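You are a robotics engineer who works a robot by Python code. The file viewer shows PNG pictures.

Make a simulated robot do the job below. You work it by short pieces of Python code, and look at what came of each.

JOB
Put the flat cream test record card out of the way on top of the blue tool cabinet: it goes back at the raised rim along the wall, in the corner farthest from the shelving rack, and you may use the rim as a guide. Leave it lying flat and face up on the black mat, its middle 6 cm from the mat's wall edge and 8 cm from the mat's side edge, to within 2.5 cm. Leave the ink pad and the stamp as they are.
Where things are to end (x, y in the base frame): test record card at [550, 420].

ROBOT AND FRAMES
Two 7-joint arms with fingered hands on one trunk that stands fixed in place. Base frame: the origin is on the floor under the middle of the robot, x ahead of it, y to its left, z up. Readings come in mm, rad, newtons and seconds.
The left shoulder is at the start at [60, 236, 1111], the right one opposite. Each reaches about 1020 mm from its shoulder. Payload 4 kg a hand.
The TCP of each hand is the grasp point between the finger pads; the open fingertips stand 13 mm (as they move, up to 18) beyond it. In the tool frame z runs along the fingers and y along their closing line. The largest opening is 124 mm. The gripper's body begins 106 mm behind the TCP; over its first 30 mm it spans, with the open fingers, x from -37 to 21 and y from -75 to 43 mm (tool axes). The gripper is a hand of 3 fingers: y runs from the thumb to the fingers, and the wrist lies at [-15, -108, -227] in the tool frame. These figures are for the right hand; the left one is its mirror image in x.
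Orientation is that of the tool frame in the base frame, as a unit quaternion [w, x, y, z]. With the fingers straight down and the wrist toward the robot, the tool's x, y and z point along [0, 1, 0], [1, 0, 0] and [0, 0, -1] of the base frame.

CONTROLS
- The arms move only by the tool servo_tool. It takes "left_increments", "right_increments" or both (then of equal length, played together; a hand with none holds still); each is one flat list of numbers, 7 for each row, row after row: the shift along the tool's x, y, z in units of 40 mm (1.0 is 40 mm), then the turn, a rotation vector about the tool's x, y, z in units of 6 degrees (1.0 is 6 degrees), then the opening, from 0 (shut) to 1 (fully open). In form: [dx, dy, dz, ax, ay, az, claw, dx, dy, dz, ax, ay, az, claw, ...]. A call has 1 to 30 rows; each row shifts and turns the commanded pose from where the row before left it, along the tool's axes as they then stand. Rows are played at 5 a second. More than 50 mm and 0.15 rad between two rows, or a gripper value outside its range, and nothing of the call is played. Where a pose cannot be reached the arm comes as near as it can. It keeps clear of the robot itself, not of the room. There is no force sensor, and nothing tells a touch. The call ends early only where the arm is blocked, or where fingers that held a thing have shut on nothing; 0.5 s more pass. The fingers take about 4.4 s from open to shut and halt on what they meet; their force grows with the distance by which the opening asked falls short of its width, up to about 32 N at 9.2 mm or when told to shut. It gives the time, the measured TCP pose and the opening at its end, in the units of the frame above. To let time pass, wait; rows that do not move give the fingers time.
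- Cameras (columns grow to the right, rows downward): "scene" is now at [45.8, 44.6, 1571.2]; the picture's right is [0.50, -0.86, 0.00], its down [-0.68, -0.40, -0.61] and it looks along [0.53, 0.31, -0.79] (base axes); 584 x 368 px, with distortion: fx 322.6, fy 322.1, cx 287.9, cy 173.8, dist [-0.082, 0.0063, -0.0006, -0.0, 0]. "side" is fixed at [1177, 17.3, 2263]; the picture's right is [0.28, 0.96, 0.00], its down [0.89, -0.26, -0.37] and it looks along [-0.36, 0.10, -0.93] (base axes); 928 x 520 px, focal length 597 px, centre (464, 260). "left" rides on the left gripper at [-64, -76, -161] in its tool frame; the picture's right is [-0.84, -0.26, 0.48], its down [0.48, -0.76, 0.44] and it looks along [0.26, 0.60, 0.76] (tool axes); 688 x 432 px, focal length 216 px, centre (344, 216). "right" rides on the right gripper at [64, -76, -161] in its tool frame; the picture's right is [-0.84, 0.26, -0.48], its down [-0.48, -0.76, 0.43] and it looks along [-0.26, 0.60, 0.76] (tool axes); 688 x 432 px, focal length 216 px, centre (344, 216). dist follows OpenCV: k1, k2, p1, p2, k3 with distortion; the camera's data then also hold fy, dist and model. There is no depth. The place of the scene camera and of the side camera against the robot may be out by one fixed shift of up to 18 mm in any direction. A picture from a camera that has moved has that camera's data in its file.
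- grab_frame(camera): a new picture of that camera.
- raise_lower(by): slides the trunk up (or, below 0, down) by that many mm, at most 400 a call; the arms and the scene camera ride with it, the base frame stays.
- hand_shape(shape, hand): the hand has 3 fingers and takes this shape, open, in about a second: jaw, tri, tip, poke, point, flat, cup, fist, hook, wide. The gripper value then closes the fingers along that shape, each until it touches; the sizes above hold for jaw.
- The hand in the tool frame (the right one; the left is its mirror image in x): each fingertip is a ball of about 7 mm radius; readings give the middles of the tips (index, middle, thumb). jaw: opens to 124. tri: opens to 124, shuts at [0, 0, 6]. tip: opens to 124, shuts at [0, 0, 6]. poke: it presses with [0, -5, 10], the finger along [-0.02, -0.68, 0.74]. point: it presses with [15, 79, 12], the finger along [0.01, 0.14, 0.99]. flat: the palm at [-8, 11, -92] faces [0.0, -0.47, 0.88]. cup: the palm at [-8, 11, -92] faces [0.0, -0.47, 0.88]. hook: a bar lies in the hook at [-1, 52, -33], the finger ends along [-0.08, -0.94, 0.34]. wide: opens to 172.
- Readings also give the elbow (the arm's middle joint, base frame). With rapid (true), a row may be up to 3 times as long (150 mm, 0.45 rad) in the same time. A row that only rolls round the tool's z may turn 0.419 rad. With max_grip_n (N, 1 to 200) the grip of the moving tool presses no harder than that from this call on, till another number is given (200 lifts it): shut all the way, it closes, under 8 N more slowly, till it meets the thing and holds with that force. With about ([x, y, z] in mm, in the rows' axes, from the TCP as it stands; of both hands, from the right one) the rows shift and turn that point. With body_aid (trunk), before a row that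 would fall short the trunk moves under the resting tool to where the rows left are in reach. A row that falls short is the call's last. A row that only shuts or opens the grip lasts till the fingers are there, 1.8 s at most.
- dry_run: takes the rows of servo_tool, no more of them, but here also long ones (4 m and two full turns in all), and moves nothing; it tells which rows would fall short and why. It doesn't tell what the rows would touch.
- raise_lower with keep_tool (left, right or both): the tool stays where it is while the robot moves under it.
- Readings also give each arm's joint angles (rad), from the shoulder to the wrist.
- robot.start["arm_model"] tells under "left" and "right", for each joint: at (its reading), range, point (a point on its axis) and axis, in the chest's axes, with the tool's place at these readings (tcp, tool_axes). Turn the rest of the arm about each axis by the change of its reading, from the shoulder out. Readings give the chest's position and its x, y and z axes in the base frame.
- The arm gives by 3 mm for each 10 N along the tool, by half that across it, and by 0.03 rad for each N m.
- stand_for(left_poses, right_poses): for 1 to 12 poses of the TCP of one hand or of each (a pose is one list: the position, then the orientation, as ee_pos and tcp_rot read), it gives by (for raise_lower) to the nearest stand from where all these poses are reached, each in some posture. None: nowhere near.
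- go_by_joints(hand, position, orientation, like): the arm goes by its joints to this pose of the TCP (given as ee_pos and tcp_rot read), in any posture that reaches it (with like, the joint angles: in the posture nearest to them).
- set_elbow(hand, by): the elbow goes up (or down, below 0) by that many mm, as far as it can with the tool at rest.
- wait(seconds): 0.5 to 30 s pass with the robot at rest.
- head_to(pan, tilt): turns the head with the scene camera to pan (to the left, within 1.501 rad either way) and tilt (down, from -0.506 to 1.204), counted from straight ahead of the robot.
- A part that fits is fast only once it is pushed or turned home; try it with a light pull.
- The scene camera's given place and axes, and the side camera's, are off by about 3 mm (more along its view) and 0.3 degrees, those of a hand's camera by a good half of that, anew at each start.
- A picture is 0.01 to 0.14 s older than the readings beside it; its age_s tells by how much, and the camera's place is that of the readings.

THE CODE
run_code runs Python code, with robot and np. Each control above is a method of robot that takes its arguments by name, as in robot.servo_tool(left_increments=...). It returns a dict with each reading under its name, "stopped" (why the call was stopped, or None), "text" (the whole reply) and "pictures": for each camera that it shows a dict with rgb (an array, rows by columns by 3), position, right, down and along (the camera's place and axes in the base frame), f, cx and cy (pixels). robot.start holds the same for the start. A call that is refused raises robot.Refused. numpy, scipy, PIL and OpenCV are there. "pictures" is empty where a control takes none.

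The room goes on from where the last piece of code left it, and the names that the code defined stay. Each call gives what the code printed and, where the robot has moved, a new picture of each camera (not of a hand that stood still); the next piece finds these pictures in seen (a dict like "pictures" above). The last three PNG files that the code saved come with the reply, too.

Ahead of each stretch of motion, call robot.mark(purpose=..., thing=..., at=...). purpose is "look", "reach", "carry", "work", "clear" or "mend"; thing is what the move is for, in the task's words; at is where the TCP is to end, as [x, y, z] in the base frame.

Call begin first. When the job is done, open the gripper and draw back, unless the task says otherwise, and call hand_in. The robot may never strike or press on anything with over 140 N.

Request:
begin()

```text
The code runs in /workdir/runs/start0.
t: 0.0
left_ee_pos: [427.1, 422.5, 1148.6]
left_tcp_rot: [-0.001, 0.707, 0.707, 0.0]
left_opening: 123.6
left_shape: jaw
left_fingertips: [[-8.1, 68.4, 4.8], [8.3, 68.5, 5.5], [-0.2, -68.8, 2.1]]
left_joint angles: [0.309, -0.326, -0.042, 2.192, -0.117, 0.559, -0.394]
left_elbow: [-25.6, 345.6, 1485.8]
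right_ee_pos: [520.8, 8.1, 1153.2]
right_tcp_rot: [-0.001, 0.707, 0.707, 0.0]
right_opening: 123.8
right_shape: jaw
right_fingertips: [[8.5, 68.8, 6.0], [-9.0, 68.8, 5.4], [-0.4, -69.3, 2.3]]
right_joint angles: [-1.058, 0.302, -0.403, 1.944, -0.82, 0.747, 1.143]
right_elbow: [149.0, -244.4, 1500.8]
trunk travel left (down, up): [-474.0, 116.0]
chest position: [1.0, 2.2, 1111.6]
chest axes: [[1.0, 0.0004, -0.0009], [-0.0004, 1.0, -0.0008], [0.0009, 0.0008, 1.0]]
head pan, tilt: [0.527, 0.908]
at 0 s; pictures: scene, right, left, side
```

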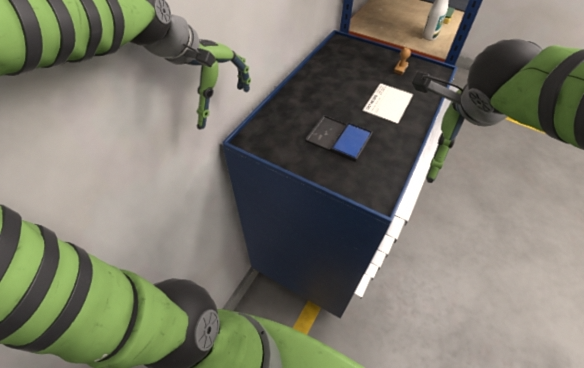

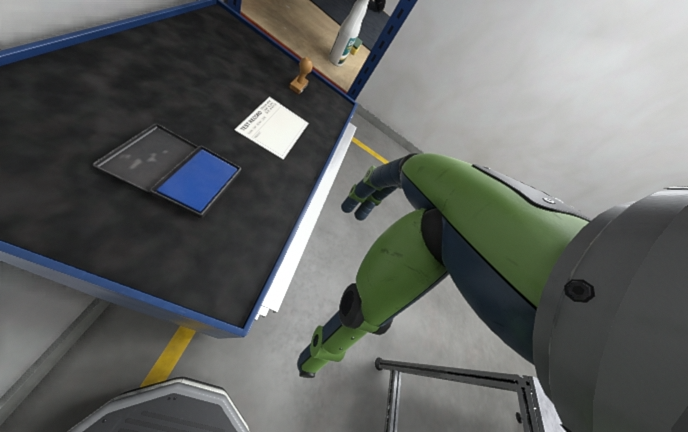

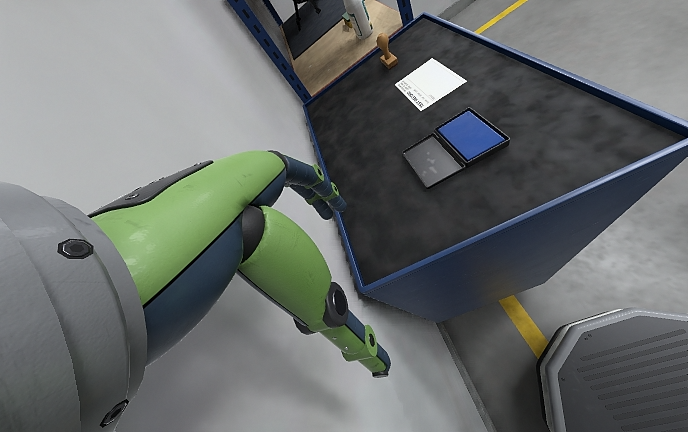

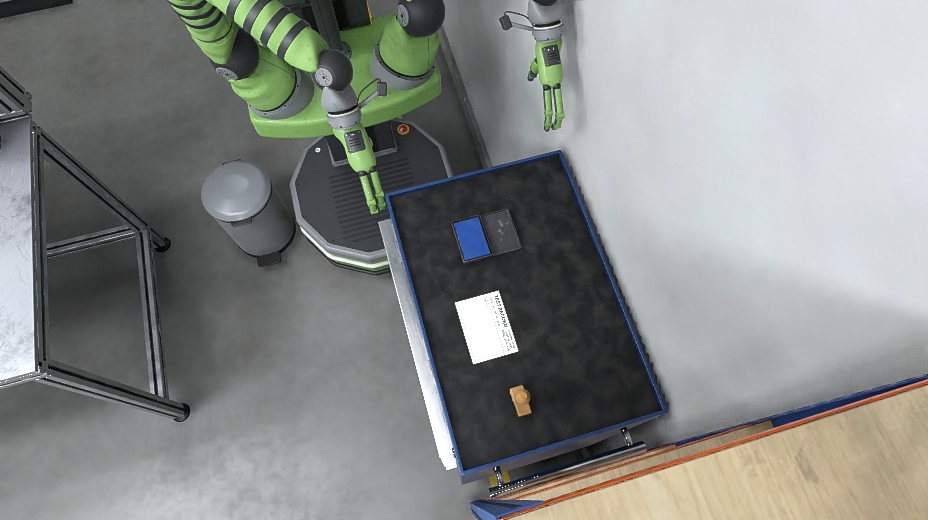

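```python
import numpy as np, cv2
from PIL import Image
S=robot.start
print(S.keys())
for k,v in S['pictures'].items():
    print(k,{a:(b if a!='rgb' else b.shape) for a,b in v.items()})
print(S['arm_model'])
def crop(p,box,s,name):
    im=Image.fromarray(p['rgb']).crop(box)
    im=im.resize((im.width*s,im.height*s),Image.BICUBIC); im.save(name)
P=S['pictures']
crop(P['side'],(360,130,690,500),3,'a.png')
crop(P['scene'],(200,10,480,240),4,'b.png')
crop(P['right'],(0,0,400,350),3,'c.png')
```

```text
dict_keys(['stopped', 'text', 't', 'left_ee_pos', 'left_tcp_rot', 'left_opening', 'left_shape', 'left_fingertips', 'left_joint angles', 'left_elbow', 'right_ee_pos', 'right_tcp_rot', 'right_opening', 'right_shape', 'right_fingertips', 'right_joint angles', 'right_elbow', 'trunk travel left (down, up)', 'chest position', 'chest axes', 'head pan, tilt', 'pictures', 'arm_model'])
scene {'position': array([  45.8,   44.6, 1571.2]), 'right': array([ 5.038e-01, -8.638e-01,  2.000e-04]), 'down': array([-0.6813, -0.3976, -0.6146]), 'along': array([ 0.531 ,  0.3095, -0.7889]), 'f': 322.6, 'cx': 287.9, 'cy': 173.8, 'fy': 322.1, 'dist': array([-0.082 ,  0.0063, -0.0006, -0.    ,  0.    ]), 'model': 'radial', 'age_s': 0.037, 'rgb': (368, 584, 3)}
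right {'position': array([ 445.2,   73.4, 1316.5]), 'right': array([ 0.2572, -0.8369,  0.483 ]), 'down': array([-0.7604, -0.4838, -0.4333]), 'along': array([ 0.5963, -0.2559, -0.7609]), 'f': 216.4, 'cx': 344.0, 'cy': 216.0, 'age_s': 0.035, 'rgb': (432, 688, 3)}
left {'position': array([ 351.6,  358.6, 1310.4]), 'right': array([-0.2569, -0.8374, -0.4824]), 'down': array([-0.7604,  0.4833, -0.4339]), 'along': array([ 0.5965,  0.2554, -0.7609]), 'f': 216.4, 'cx': 344.0, 'cy': 216.0, 'age_s': 0.039, 'rgb': (432, 688, 3)}
side {'position': array([1177. ,   17.3, 2263. ]), 'right': array([0.2791, 0.9603, 0.    ]), 'down': array([ 0.8912, -0.2591, -0.3723]), 'along': array([-0.3575,  0.1039, -0.9281]), 'f': 596.6, 'cx': 464.0, 'cy': 260.0, 'age_s': 0.107, 'rgb': (520, 928, 3)}
{'left': {'at': [0.3091, -0.32655, -0.04119, 2.19161, -0.11781, 0.55798, -0.39427], 'range': [[-2.25147, 2.25147], [-1.46608, 2.05949], [-2.56563, 2.56563], [0.03491, 2.56563], [-2.86234, 2.86234], [-2.00713, 2.00713], [-3.00197, 3.00197]], 'point': [[59.2, 175.8, -161.2], [59.0, 234.7, 0.5], [22.5, 262.4, 110.6], [-27.9, 343.5, 375.0], [89.8, 384.7, 363.4], [317.4, 436.2, 266.8], [359.6, 436.3, 210.9]], 'axis': [[-0.0008, 0.3422, 0.9397], [-0.3039, 0.8951, -0.3262], [0.3063, -0.2324, -0.9231], [-0.3408, 0.8787, -0.3343], [-0.9012, -0.204, 0.3824], [-0.3069, 0.9233, -0.2308], [-0.6025, -0.0008, 0.7981]], 'slides': [False, False, False, False, False, False, False], 'tcp': [425.2, 421.3, 40.1], 'tool_axes': [[-0.0003, 1.0, 0.0008], [1.0, 0.0003, 0.0009], [0.0009, 0.0008, -1.0]]}, 'right': {'at': [-1.05837, 0.30177, -0.40369, 1.94447, -0.81961, 0.74718, 1.14302], 'range': [[-2.25147, 2.25147], [-1.46608, 2.05949], [-2.56563, 2.56563], [0.03491, 2.56563], [-2.86234, 2.86234], [-2.00713, 2.00713], [-3.00197, 3.00197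]], 'point': [[59.2, -177.3, -161.5], [59.0, -236.5, 0.2], [76.3, -246.6, 117.7], [147.0, -245.4, 389.8], [242.6, -165.8, 375.6], [411.0, -9.5, 270.8], [453.2, -9.4, 214.9]], 'axis': [[0.0008, 0.3436, -0.9391], [-0.8717, 0.4605, 0.1677], [0.1449, -0.0848, 0.9858], [-0.6177, 0.7706, 0.1571], [0.6667, 0.619, -0.4151], [-0.7264, 0.4151, -0.5478], [0.6025, 0.001, -0.7982]], 'slides': [False, False, False, False, False, False, False], 'tcp': [518.8, 5.9, 44.2], 'tool_axes': [[-0.0004, 1.0, 0.0009], [1.0, 0.0004, 0.0008], [0.0008, 0.0009, -1.0]]}}
at 0 s; pictures: a.png, b.png, c.png
```

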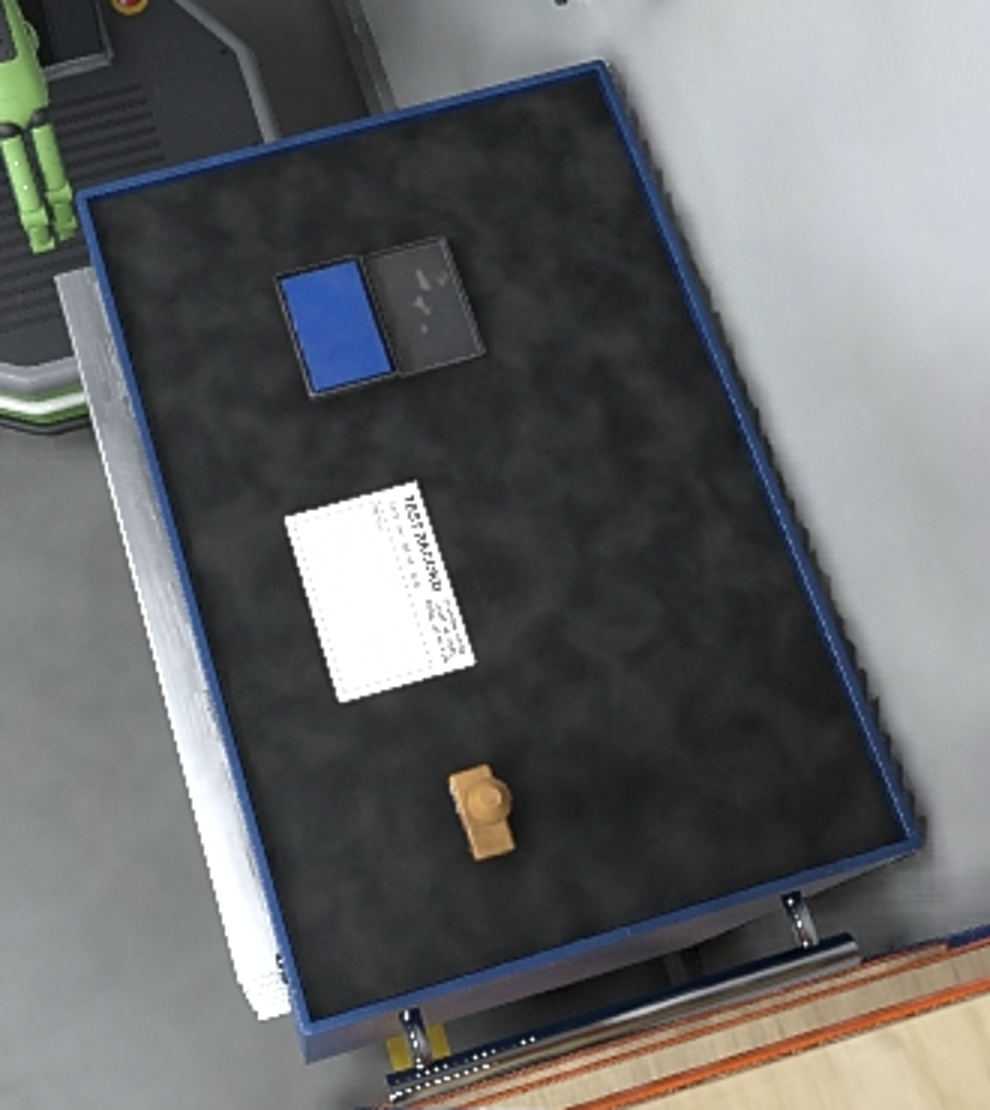

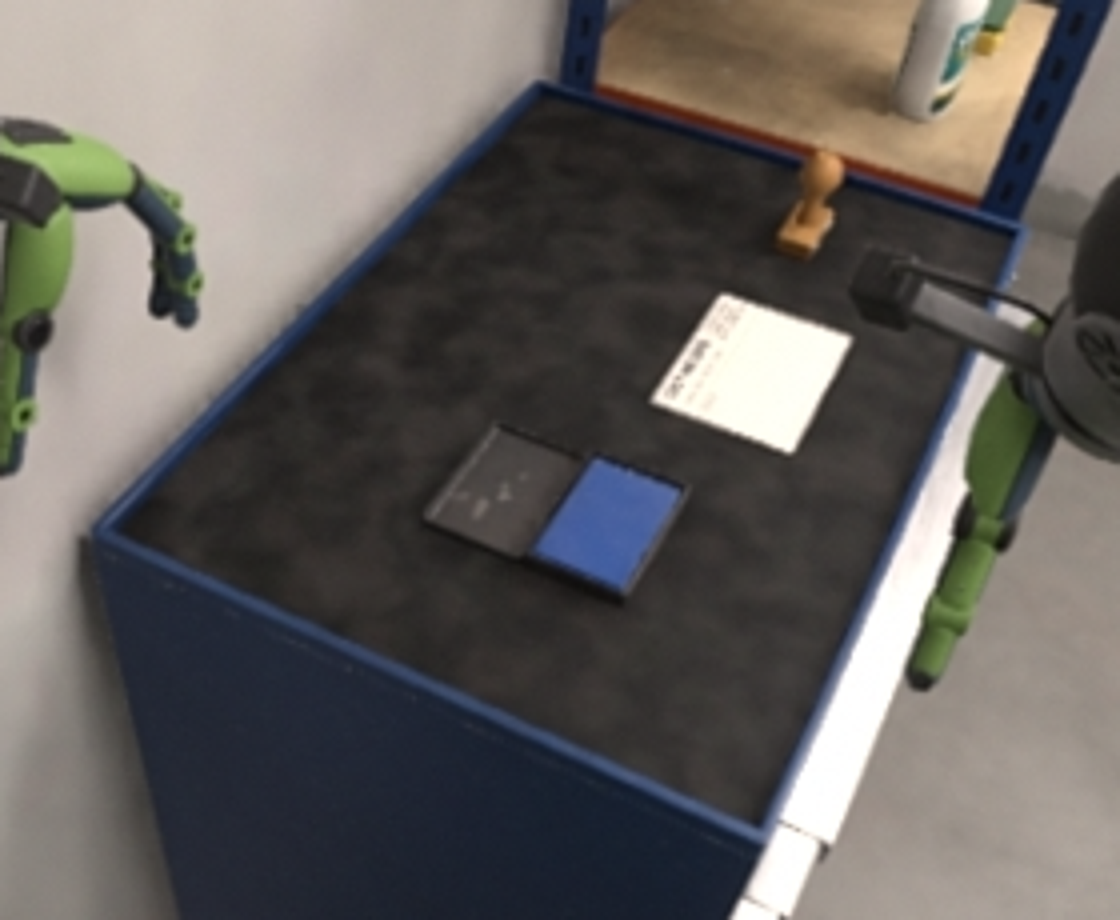

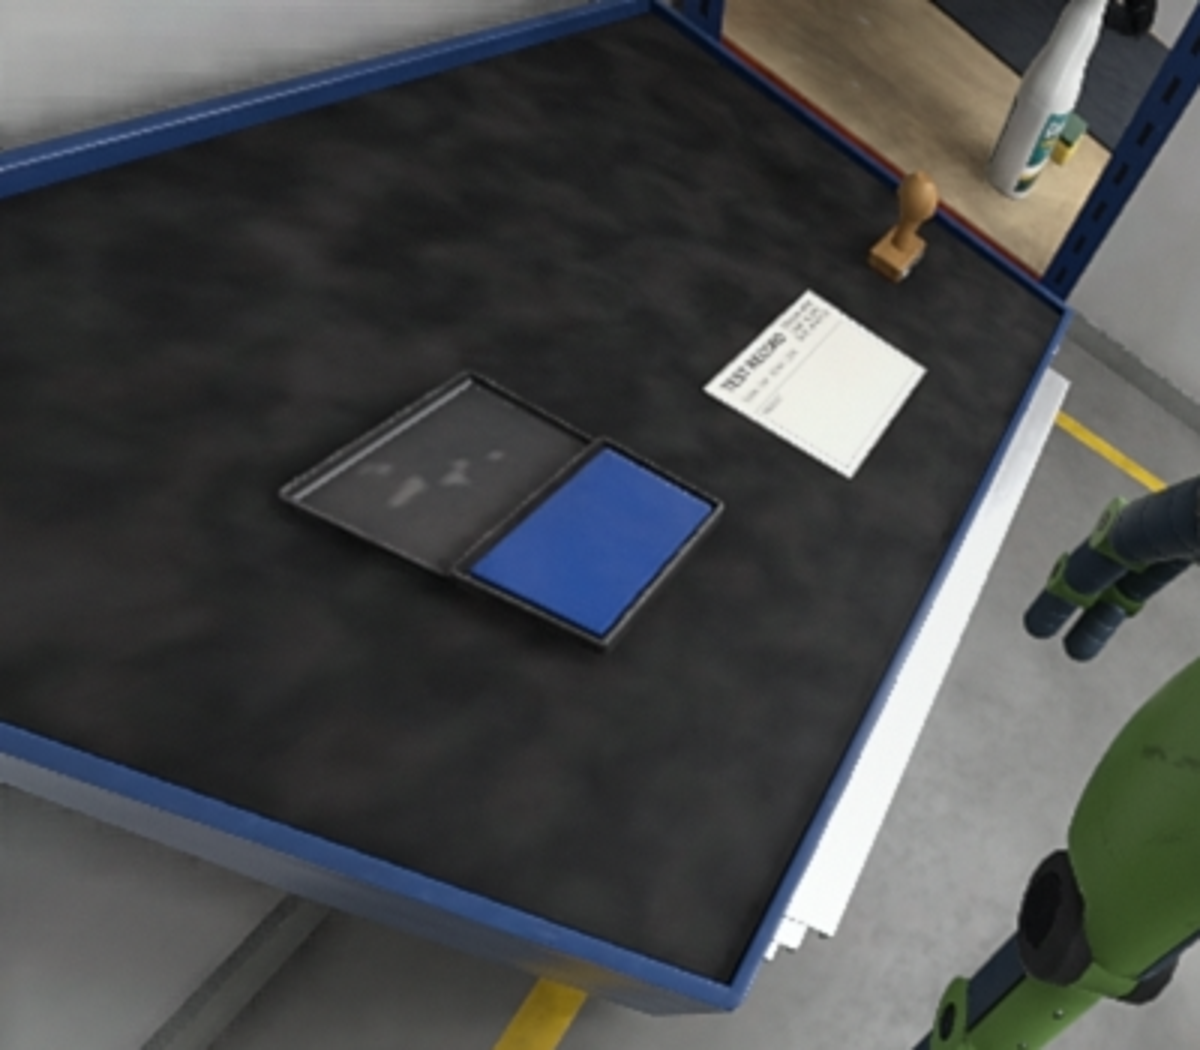

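```python
def ray(p,u,v):
    if 'dist' in p and p['dist'] is not None:
        K=np.array([[p['f'],0,p['cx']],[0,p.get('fy',p['f']),p['cy']],[0,0,1]])
        x,y=cv2.undistortPoints(np.array([[[u,v]]],float),K,np.array(p['dist'],float))[0,0]
    else:
        x=(u-p['cx'])/p['f']; y=(v-p['cy'])/p['f']
    d=x*np.array(p['right'])+y*np.array(p['down'])+np.array(p['along'])
    return np.array(p['position'],float),d/np.linalg.norm(d)
def onz(p,u,v,z):
    o,d=ray(p,u,v); return o+d*(z-o[2])/d[2]
def tri(rs):
    A=np.zeros((3,3));b=np.zeros(3)
    for o,d in rs:
        M=np.eye(3)-np.outer(d,d);A+=M;b+=M@o
    x=np.linalg.solve(A,b)
    return x,[round(float(np.linalg.norm(np.cross(x-o,d))),1) for o,d in rs]
def proj(p,X):
    X=np.atleast_2d(X)-np.array(p['position'])
    x=X@np.array(p['right']);y=X@np.array(p['down']);z=X@np.array(p['along'])
    x=x/z;y=y/z
    if 'dist' in p:
        k1,k2,p1,p2,k3=p['dist'];r2=x*x+y*y;s=1+k1*r2+k2*r2**2
        x,y=x*s+2*p1*x*y+p2*(r2+2*x*x),y*s+p1*(r2+2*y*y)+2*p2*x*y
    return np.c_[x*p['f']+p['cx'],y*p.get('fy',p['f'])+p['cy']]
def cardquad(p,seed,thr=None):
    g=cv2.cvtColor(p['rgb'],cv2.COLOR_RGB2GRAY)
    s=6
    G=cv2.resize(g,None,fx=s,fy=s,interpolation=cv2.INTER_CUBIC)
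    m=(G>(thr or 135)).astype(np.uint8)
    n,l=cv2.connectedComponents(m)
    mm=(l==l[int(seed[1]*s),int(seed[0]*s)]).astype(np.uint8)
    c=max(cv2.findContours(mm,cv2.RETR_EXTERNAL,cv2.CHAIN_APPROX_NONE)[0],key=cv2.contourArea)
    h=cv2.convexHull(c)
    for e in np.linspace(.01,.08,30):
        a=cv2.approxPolyDP(h,e*cv2.arcLength(h,True),True)
        if len(a)==4:break
    a=a[:,0].astype(float);c=c[:,0].astype(float)
    L=[]
    for i in range(4):
        A,B=a[i],a[(i+1)%4];t=(B-A);n_=np.linalg.norm(t);t/=n_;nn=np.array([-t[1],t[0]])
        u=(c-A)@t;w=(c-A)@nn
        q=c[(u>.1*n_)&(u<.9*n_)&(abs(w)<1.6*s)]
        vx,vy,x0,y0=cv2.fitLine(q.astype(np.float32),cv2.DIST_HUBER,0,.01,.01).ravel()
        L.append((np.array([x0,y0]),np.array([vx,vy])))
    out=[]
    for i in range(4):
        (p0,d0),(p1,d1)=L[i-1],L[i]
        t=np.linalg.solve(np.c_[d0,-d1],p1-p0);out.append((p0+d0*t[0]+.5)/s)
    return np.array(out)
np.set_printoptions(precision=1,suppress=True)
Q={}
for k,sd in dict(side=(480,330),scene=(392,105),right=(280,130),left=(440,78)).items():
    q=cardquad(P[k],sd)
    w=np.array([onz(P[k],*x,960) for x in q])
    c=w.mean(0);o=np.argsort(np.arctan2(w[:,1]-c[1],w[:,0]-c[0]))
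    Q[k]=q[o];print(k,Q[k].tolist())
for ks in (['left','right'],['side','scene'],['side','scene','left','right']):
    print(ks)
    for off in (0,.5):
      for i in range(4):
        print(tri([ray(P[k],*(Q[k][i]-off)) for k in ks]))
      print()
crop(P['left'],(280,0,688,330),3,'a.png')
```

```text
side [[454.5809326171875, 302.496337890625], [473.0035400390625, 364.61376953125], [518.9157104492188, 351.3511657714844], [498.73388671875, 290.3804016113281]]
scene [[398.1390686035156, 123.61489868164062], [413.5756530761719, 94.21807861328125], [380.3401184082031, 83.28382110595703], [362.3427429199219, 110.38247680664062]]
right [[283.4464416503906, 159.5481414794922], [308.83648681640625, 123.28221893310547], [269.5267333984375, 96.79224395751953], [234.3062744140625, 129.7489776611328]]
left [[467.3633728027344, 81.13613891601562], [432.3446960449219, 57.900516510009766], [394.5830383300781, 84.6950454711914], [420.9527282714844, 111.3896255493164]]
['left', 'right']
(array([772. , 120.6, 962.3]), [0.1, 0.1])
(array([919.7, 120.4, 963.4]), [0.6, 0.6])
(array([918.7, 226. , 964.1]), [0.5, 0.5])
(array([770.5, 226.2, 963.8]), [0.2, 0.2])

(array([771.1, 121.9, 964.3]), [0.3, 0.3])
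(array([917.9, 121.9, 965.8]), [0.0, 0.0])
(array([917.3, 226.9, 966.2]), [0.1, 0.1])
(array([769.9, 226.9, 965.6]), [0.3, 0.3])

['side', 'scene']
(array([768.4, 111.8, 955.8]), [1.8, 1.8])
(array([918.2, 111.2, 957.8]), [1.9, 1.9])
(array([918.1, 218.2, 956.7]), [1.5, 1.5])
(array([768.7, 218.7, 955.7]), [1.0, 1.0])

(array([767.5, 112.1, 957.6]), [0.5, 0.5])
(array([917.1, 111.7, 959.5]), [0.6, 0.6])
(array([916.9, 218.5, 958.5]), [0.1, 0.1])
(array([767.6, 218.9, 957.6]), [0.3, 0.3])

['side', 'scene', 'left', 'right']
(array([771.4, 115.8, 959.1]), [3.2, 7.4, 4.6, 5.7])
(array([920.1, 115.5, 960.6]), [2.9, 7.1, 4.2, 5.8])
(array([919.3, 221.9, 960.8]), [2.8, 6.8, 4.0, 5.5])
(array([770.7, 222.2, 960. ]), [3.2, 6.6, 4.2, 5.4])

(array([770.6, 116.6, 961. ]), [4.7, 6.7, 5.3, 5.9])
(array([919.1, 116.4, 962.4]), [4.6, 6.3, 4.7, 6.0])
(array([918.2, 222.5, 962.8]), [4.4, 6.0, 4.7, 5.4])
(array([769.7, 222.6, 962. ]), [4.7, 6.0, 4.9, 5.3])
at 0 s; pictures: a.png
```

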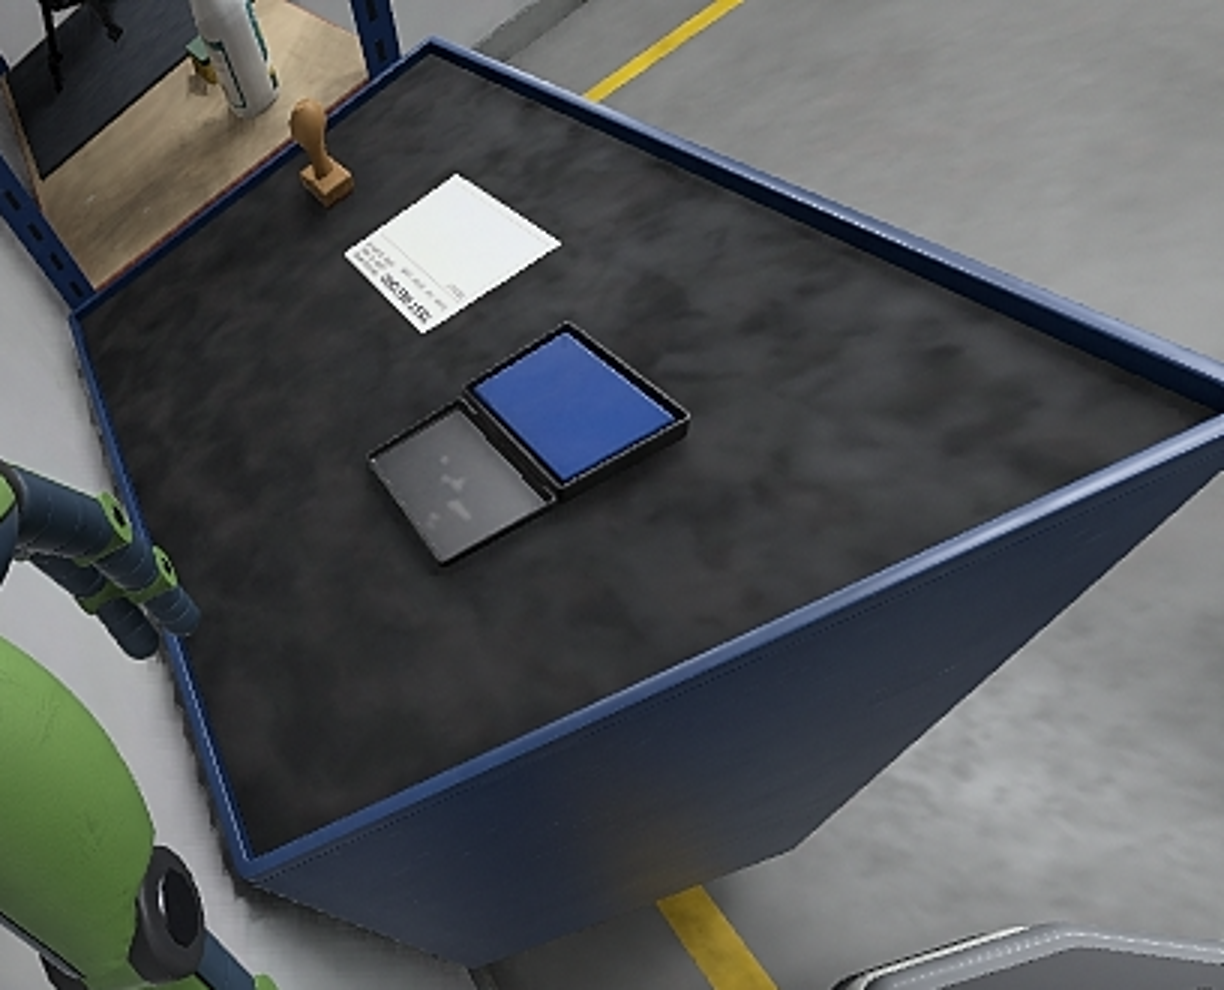

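```python
SH=np.array([2.,8.5,7.])
def fix(p,k):
    p=dict(p)
    if k in('side','scene'): p['position']=np.array(p['position'])+SH
    return p
def ortho(p,z,name=None,x0=420,x1=1200,y0=-20,y1=560,s=1.5,grid=50,gain=1.0):
    xs=np.arange(x0,x1,1/s);ys=np.arange(y1,y0,-1/s)
    X,Y=np.meshgrid(xs,ys)
    uv=proj(p,np.c_[X.ravel(),Y.ravel(),np.full(X.size,z)])-.5
    im=cv2.remap(p['rgb'],uv[:,0].reshape(X.shape).astype(np.float32),uv[:,1].reshape(X.shape).astype(np.float32),cv2.INTER_CUBIC)
    im=(255*(im/255.)**gain).astype(np.uint8)
    ov=im.copy()
    for x in range(int(np.ceil(x0/grid)*grid),x1,grid):
        cv2.line(ov,(int((x-x0)*s),0),(int((x-x0)*s),im.shape[0]),(255,255,0),1)
    for y in range(int(np.ceil(y0/grid)*grid),y1,grid):
        cv2.line(ov,(0,int((y1-y)*s)),(im.shape[1],int((y1-y)*s)),(255,255,0),1)
    im=cv2.addWeighted(im,.75,ov,.25,0)
    for x in range(int(np.ceil(x0/grid)*grid),x1,grid): cv2.putText(im,str(x),(int((x-x0)*s)+2,12),0,.4,(255,0,0),1)
    for y in range(int(np.ceil(y0/grid)*grid),y1,grid): cv2.putText(im,str(y),(2,int((y1-y)*s)-2),0,.4,(255,0,0),1)
    if name: Image.fromarray(im).save(name)
    return im
ortho(fix(P['side'],'side'),964,'a.png',gain=.7)
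ortho(P['left'],964,'b.png',gain=.7)
ortho(P['right'],964,'c.png',gain=.7);
```

```text
at 0 s; pictures: a.png, b.png, c.png
```

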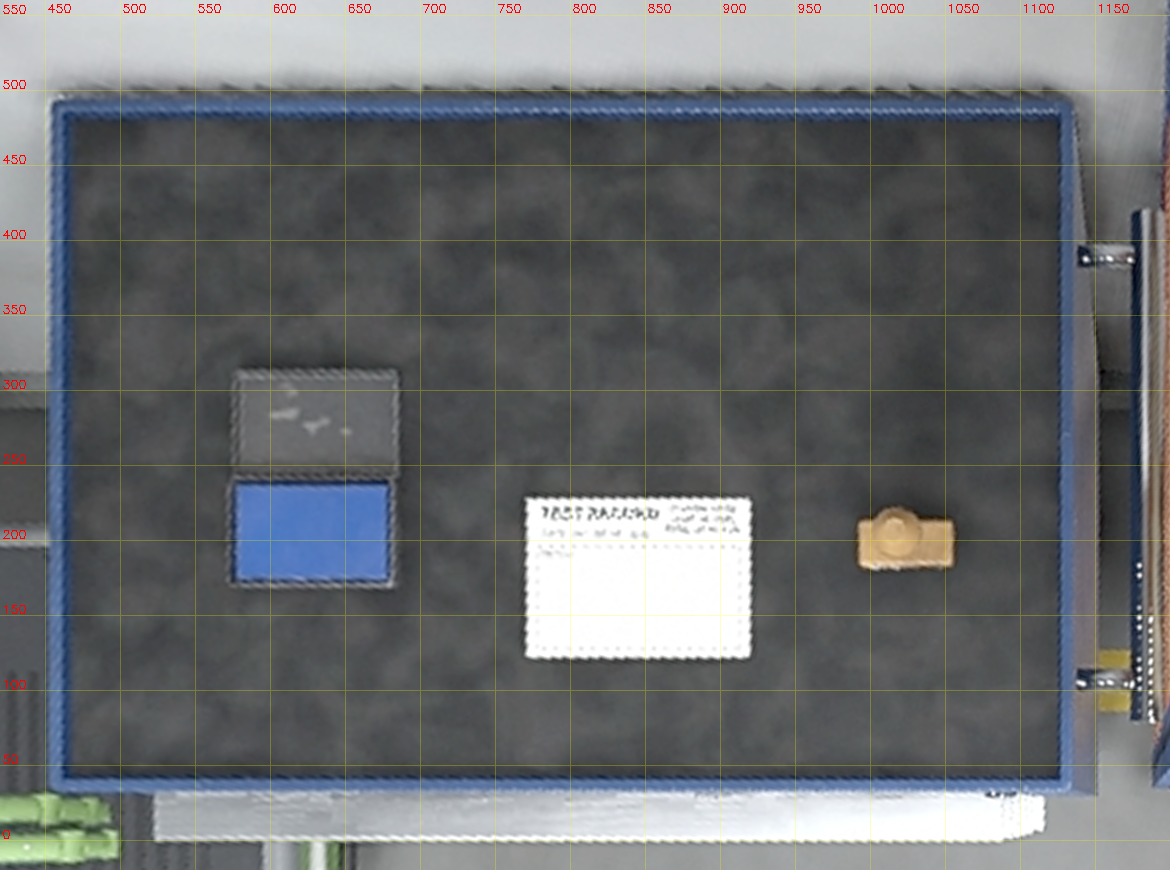

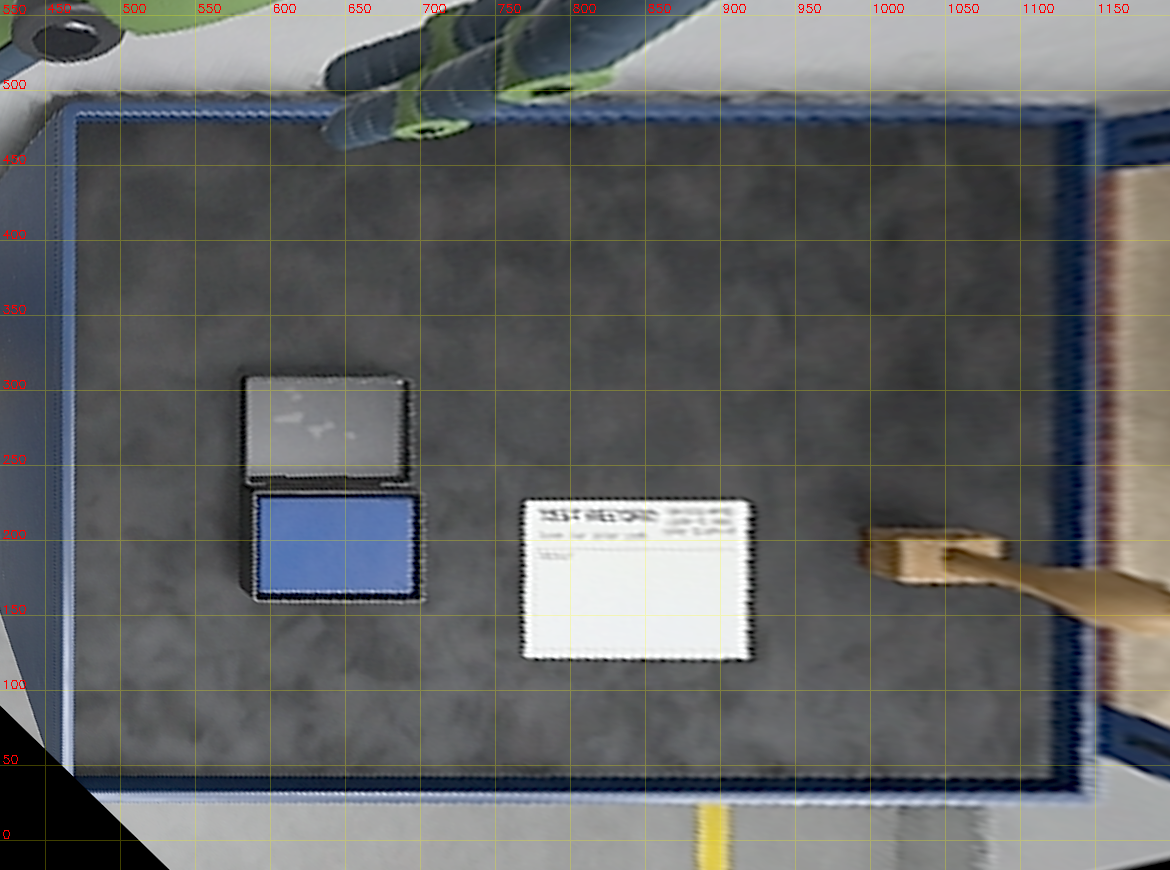

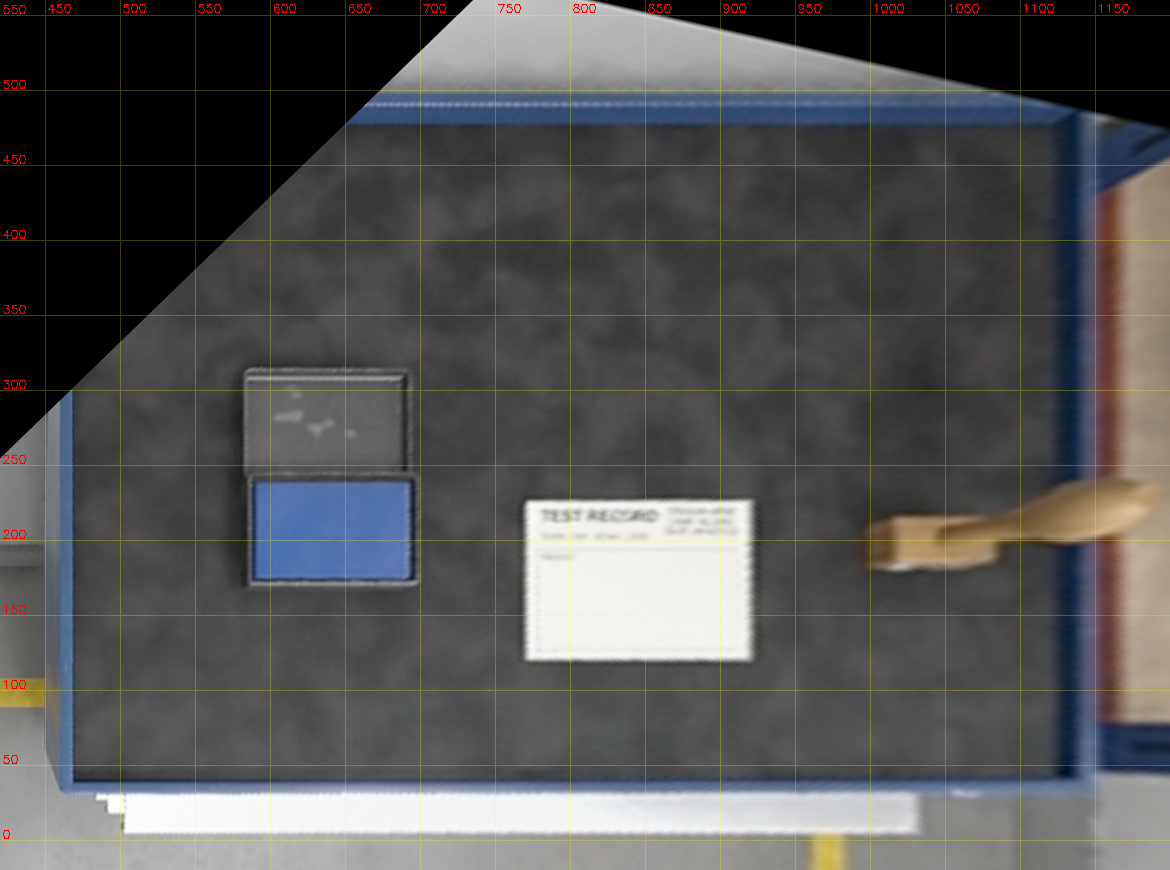

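```python
crop(P['side'],(420,0,600,180),6,'a.png')
crop(P['left'],(400,290,560,432),6,'b.png')
crop(P['scene'],(190,230,330,340),7,'c.png')
from scipy.spatial.transform import Rotation as Rot
def R_of(q): return Rot.from_quat([q[1],q[2],q[3],q[0]]).as_matrix()
def fk(hand,q,st):
    m=S['arm_model'][hand]
    pts=[np.array(p,float) for p in m['point']]+[np.array(m['tcp'],float)]
    ax=[np.array(a,float) for a in m['axis']]
    T=np.array(m['tool_axes']).T
    for i in range(7):
        Rm=Rot.from_rotvec(ax[i]/np.linalg.norm(ax[i])*(q[i]-m['at'][i])).as_matrix()
        for j in range(i+1,8): pts[j]=pts[i]+Rm@(pts[j]-pts[i])
        for j in range(i+1,7): ax[j]=Rm@ax[j]
        T=Rm@T
    C=np.array(st['chest axes']).T;c=np.array(st['chest position'])
    return np.array([c+C@p for p in pts]),C@T
print(fk('left',S['left_joint angles'],S)[0])
q0=[0,.70711,.70711,0]
print(robot.stand_for(left_poses=[[845,155,1020]+q0,[845,155,980]+q0,[800,400,980]+q0,[550,400,980]+q0,[550,380,1100]+q0])['text'])
```

```text
[[  60.   177.9  950.2]
 [  59.9  236.9 1111.9]
 [  23.6  264.7 1222. ]
 [ -26.5  346.1 1486.4]
 [  91.1  387.4 1474.5]
 [ 318.5  438.9 1377.4]
 [ 360.6  438.9 1321.4]
 [ 425.7  423.5 1150.4]]
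by: 100.0
at 0 s; pictures: scene, side, a.png, b.png, c.png
```

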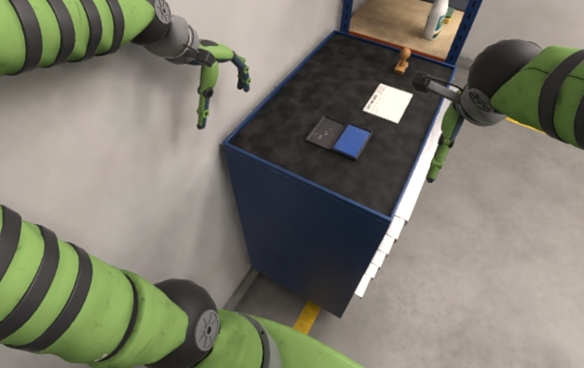

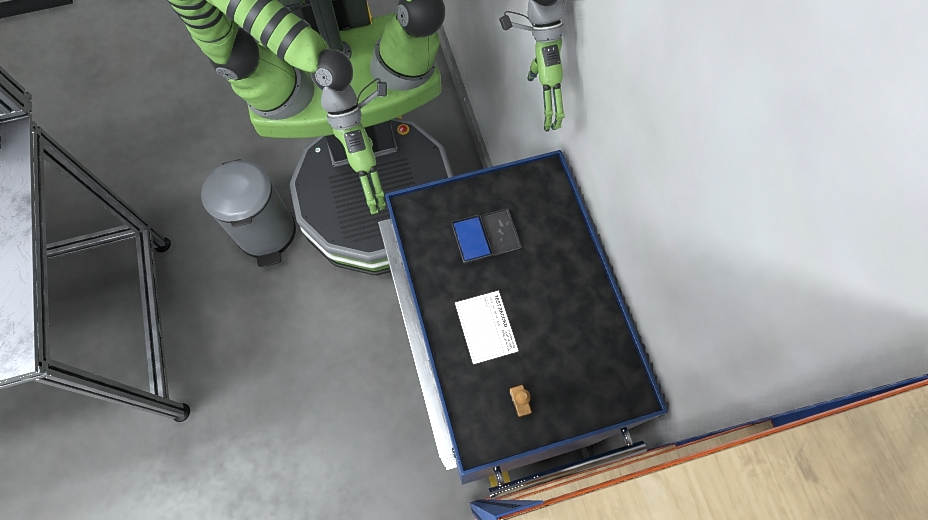

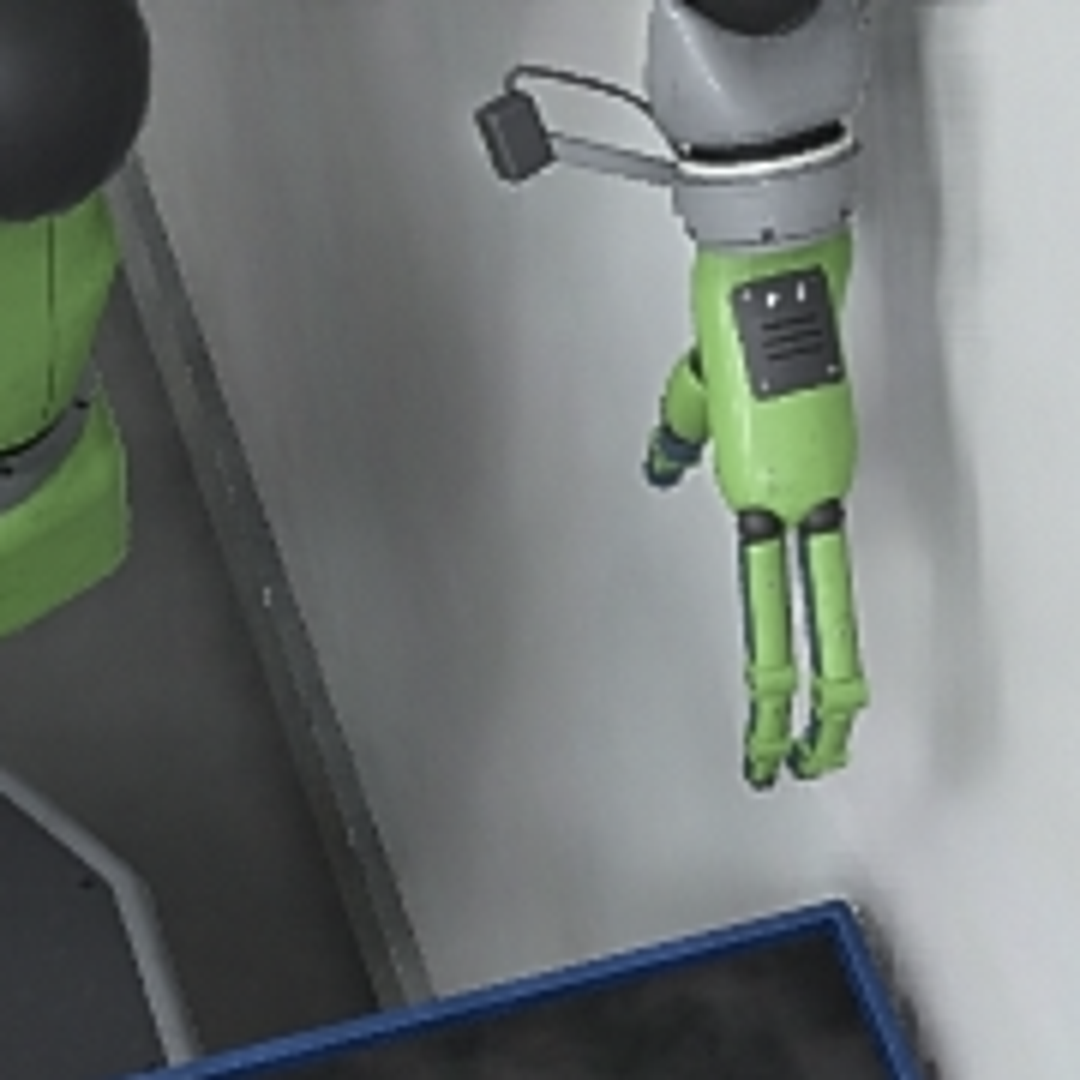

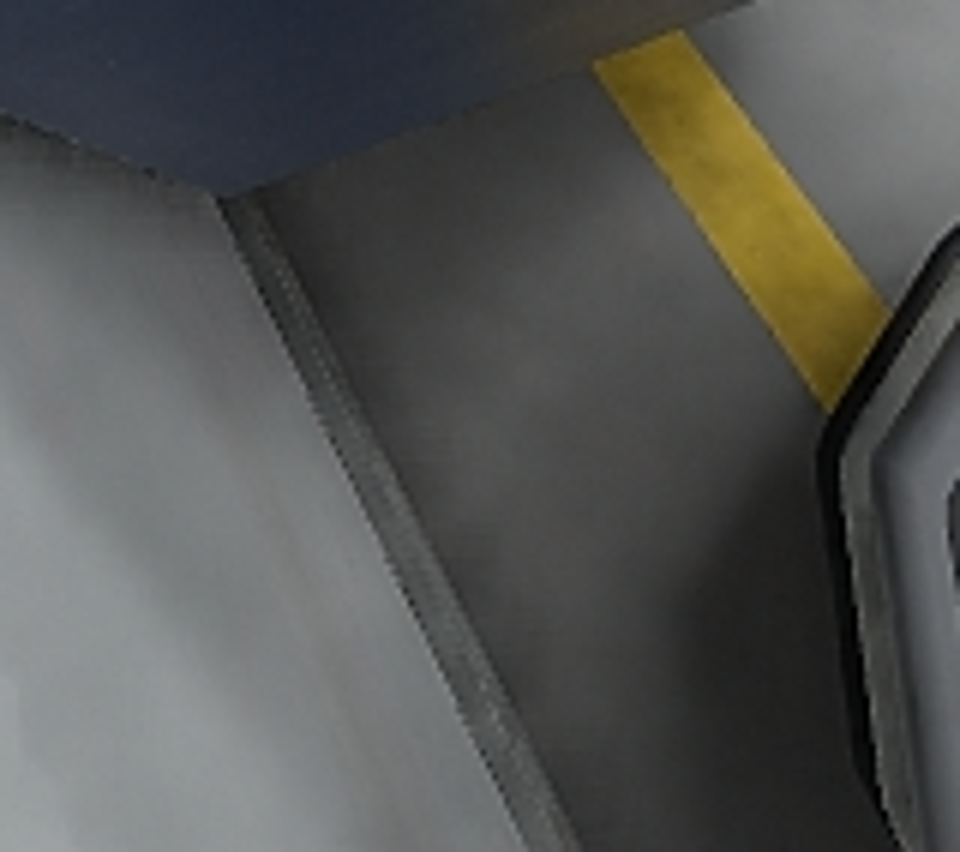

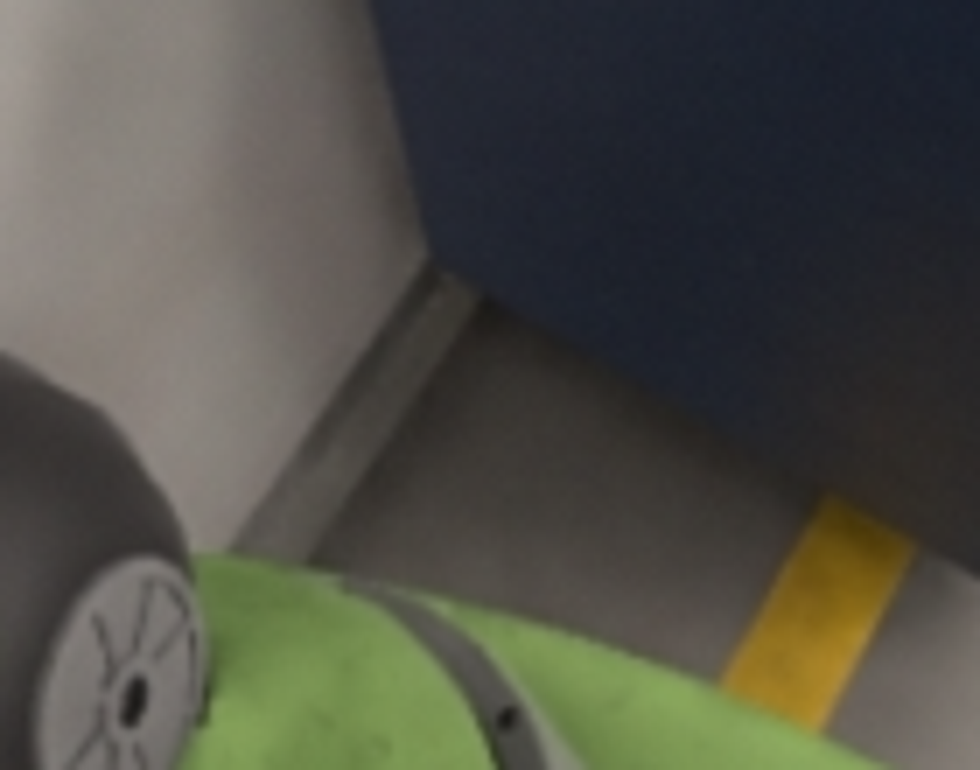

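```python
sd=fix(P['side'],'side');sc=fix(P['scene'],'scene')
print('skirt foot',onz(sd,420+378/6,1005/6,0),onz(P['left'],400+580/6,290+845/6,0),onz(sc,190+310/7,230+562/7,0))
for z in(80,100):print('skirt top',z,onz(sd,420+435/6,995/6,z),onz(P['left'],400+523/6,290+845/6,z),onz(sc,190+232/7,230+550/7,z))
def rows_between(p0,R0,wps):
    rows=[];p=np.array(p0,float);R=R0
    for (p1,R1,g) in wps:
        d=R.T@(np.array(p1,float)-p)/40
        a=np.degrees(Rot.from_matrix(R.T@R1).as_rotvec())/6
        rows+=[*map(float,d),*map(float,a),float(g)];p=np.array(p1,float);R=R1
    return rows
Rd=np.array([[0,1,0],[1,0,0],[0,0,-1.]]).T
p0=S['left_ee_pos'];R0=R_of(S['left_tcp_rot'])
for pts in ([[845,155,1020],[845,155,980],[800,400,980],[550,400,980],[550,380,1100]],):
    r=robot.dry_run(left_increments=rows_between(p0,R0,[(p,Rd,.6) for p in pts]))
    print(r['text'])
```

```text
skirt foot [-90.6 481.3   0. ] [ 61.1 482.1   0. ] [274.9 478.4   0. ]
skirt top 80 [-42.4 506.1  80. ] [ 84.2 506.2  80. ] [243.7 504.4  80. ]
skirt top 100 [-31.2 501.7 100. ] [ 88.5 503.8 100. ] [241.1 498.4 100. ]
every row is in reach
left fingertips at the last pose, as now bent (base frame): [[618.0, 372.0, 1097.0], [618.0, 389.0, 1097.0], [480.0, 380.0, 1100.0]]
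at 0 s; pictures: scene, side
```

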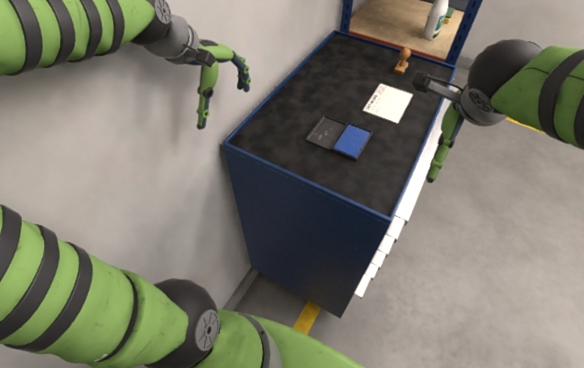

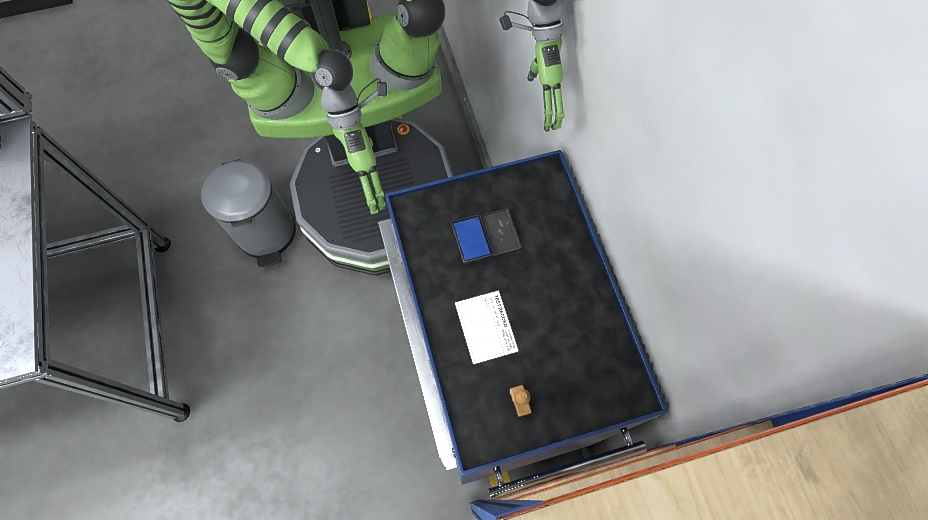

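```python
cmd={'p':np.array(S['left_ee_pos'],float),'R':R_of(S['left_tcp_rot']),'g':1.0}
def tips(r):
    return np.array(r['left_ee_pos'])+np.array(r['left_fingertips'])@R_of(r['left_tcp_rot']).T
def show(r):
    print('t',r['t'],'stopped',r['stopped'],'pos',r['left_ee_pos'],'cmd',cmd['p'],'rot',list(r['left_tcp_rot']),'open',r['left_opening'])
    print(' tips tool',np.array(r['left_fingertips']).tolist(),'\n tips base',tips(r).round(1).tolist(),'\n elbow',r['left_elbow'],'q',list(r['left_joint angles']),'chest',r['chest position'])
def play(wps,**kw):
    r=robot.servo_tool(left_increments=rows_between(cmd['p'],cmd['R'],wps),**kw)
    cmd.update(p=np.array(wps[-1][0],float),R=wps[-1][1],g=wps[-1][2]);show(r);return r
def line(p1,R1,g1,n):
    out=[];rv=Rot.from_matrix(cmd['R'].T@R1).as_rotvec()
    for i in range(1,n+1):
        t=i/n;s=t*t*(3-2*t)
        out.append((cmd['p']+(np.array(p1)-cmd['p'])*s,cmd['R']@Rot.from_rotvec(rv*s).as_matrix(),cmd['g']+(g1-cmd['g'])*min(1,t*1.5)))
    return out
G=0.62
robot.mark(purpose='reach',thing='test record card',at=[843,156,980])
r1=play(line([843,156,1012],Rd,G,18))
print(r1['text'])
```

```text
t 4.8 stopped None pos [842.8, 154.0, 1013.4] cmd [ 843.  156. 1012.] rot [0.0, 0.707, 0.707, -0.001] open 76.3
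 tips tool [[-7.9, 45.8, 4.6], [8.7, 45.7, 5.8], [-0.8, -45.8, 5.2]] 
 tips base [[888.6, 146.1, 1008.7], [888.5, 162.7, 1007.5], [797.0, 153.2, 1008.3]] 
 elbow [390.1, 297.3, 1327.1] q [-0.016, 0.885, 0.269, 1.147, -0.97, 0.695, 0.646] chest [2.5, 0.7, 1110.1]
t: 4.8
left_ee_pos: [842.8, 154.0, 1013.4]
left_tcp_rot: [0.0, 0.707, 0.707, -0.001]
left_opening: 76.3
left_shape: jaw
left_fingertips: [[-7.9, 45.8, 4.6], [8.7, 45.7, 5.8], [-0.8, -45.8, 5.2]]
left_joint angles: [-0.016, 0.885, 0.269, 1.147, -0.97, 0.695, 0.646]
left_elbow: [390.1, 297.3, 1327.1]
right_ee_pos: [522.2, 6.2, 1154.0]
right_tcp_rot: [0.0, 0.707, 0.707, -0.001]
right_opening: 123.8
right_shape: jaw
right_fingertips: [[8.5, 68.8, 6.0], [-9.0, 68.8, 5.4], [-0.4, -69.3, 2.3]]
right_joint angles: [-1.061, 0.298, -0.403, 1.946, -0.82, 0.75, 1.145]
right_elbow: [147.5, -244.9, 1497.8]
left joints allow a turn about the tool's z of: [1.222, -1.222]
trunk travel left (down, up): [-474.0, 116.0]
chest position: [2.5, 0.7, 1110.1]
chest axes: [[1.0, 0.0, -0.0022], [0.0, 1.0, -0.0003], [0.0022, 0.0003, 1.0]]
head pan, tilt: [0.527, 0.908]
at 5 s; pictures: scene, left, side
```

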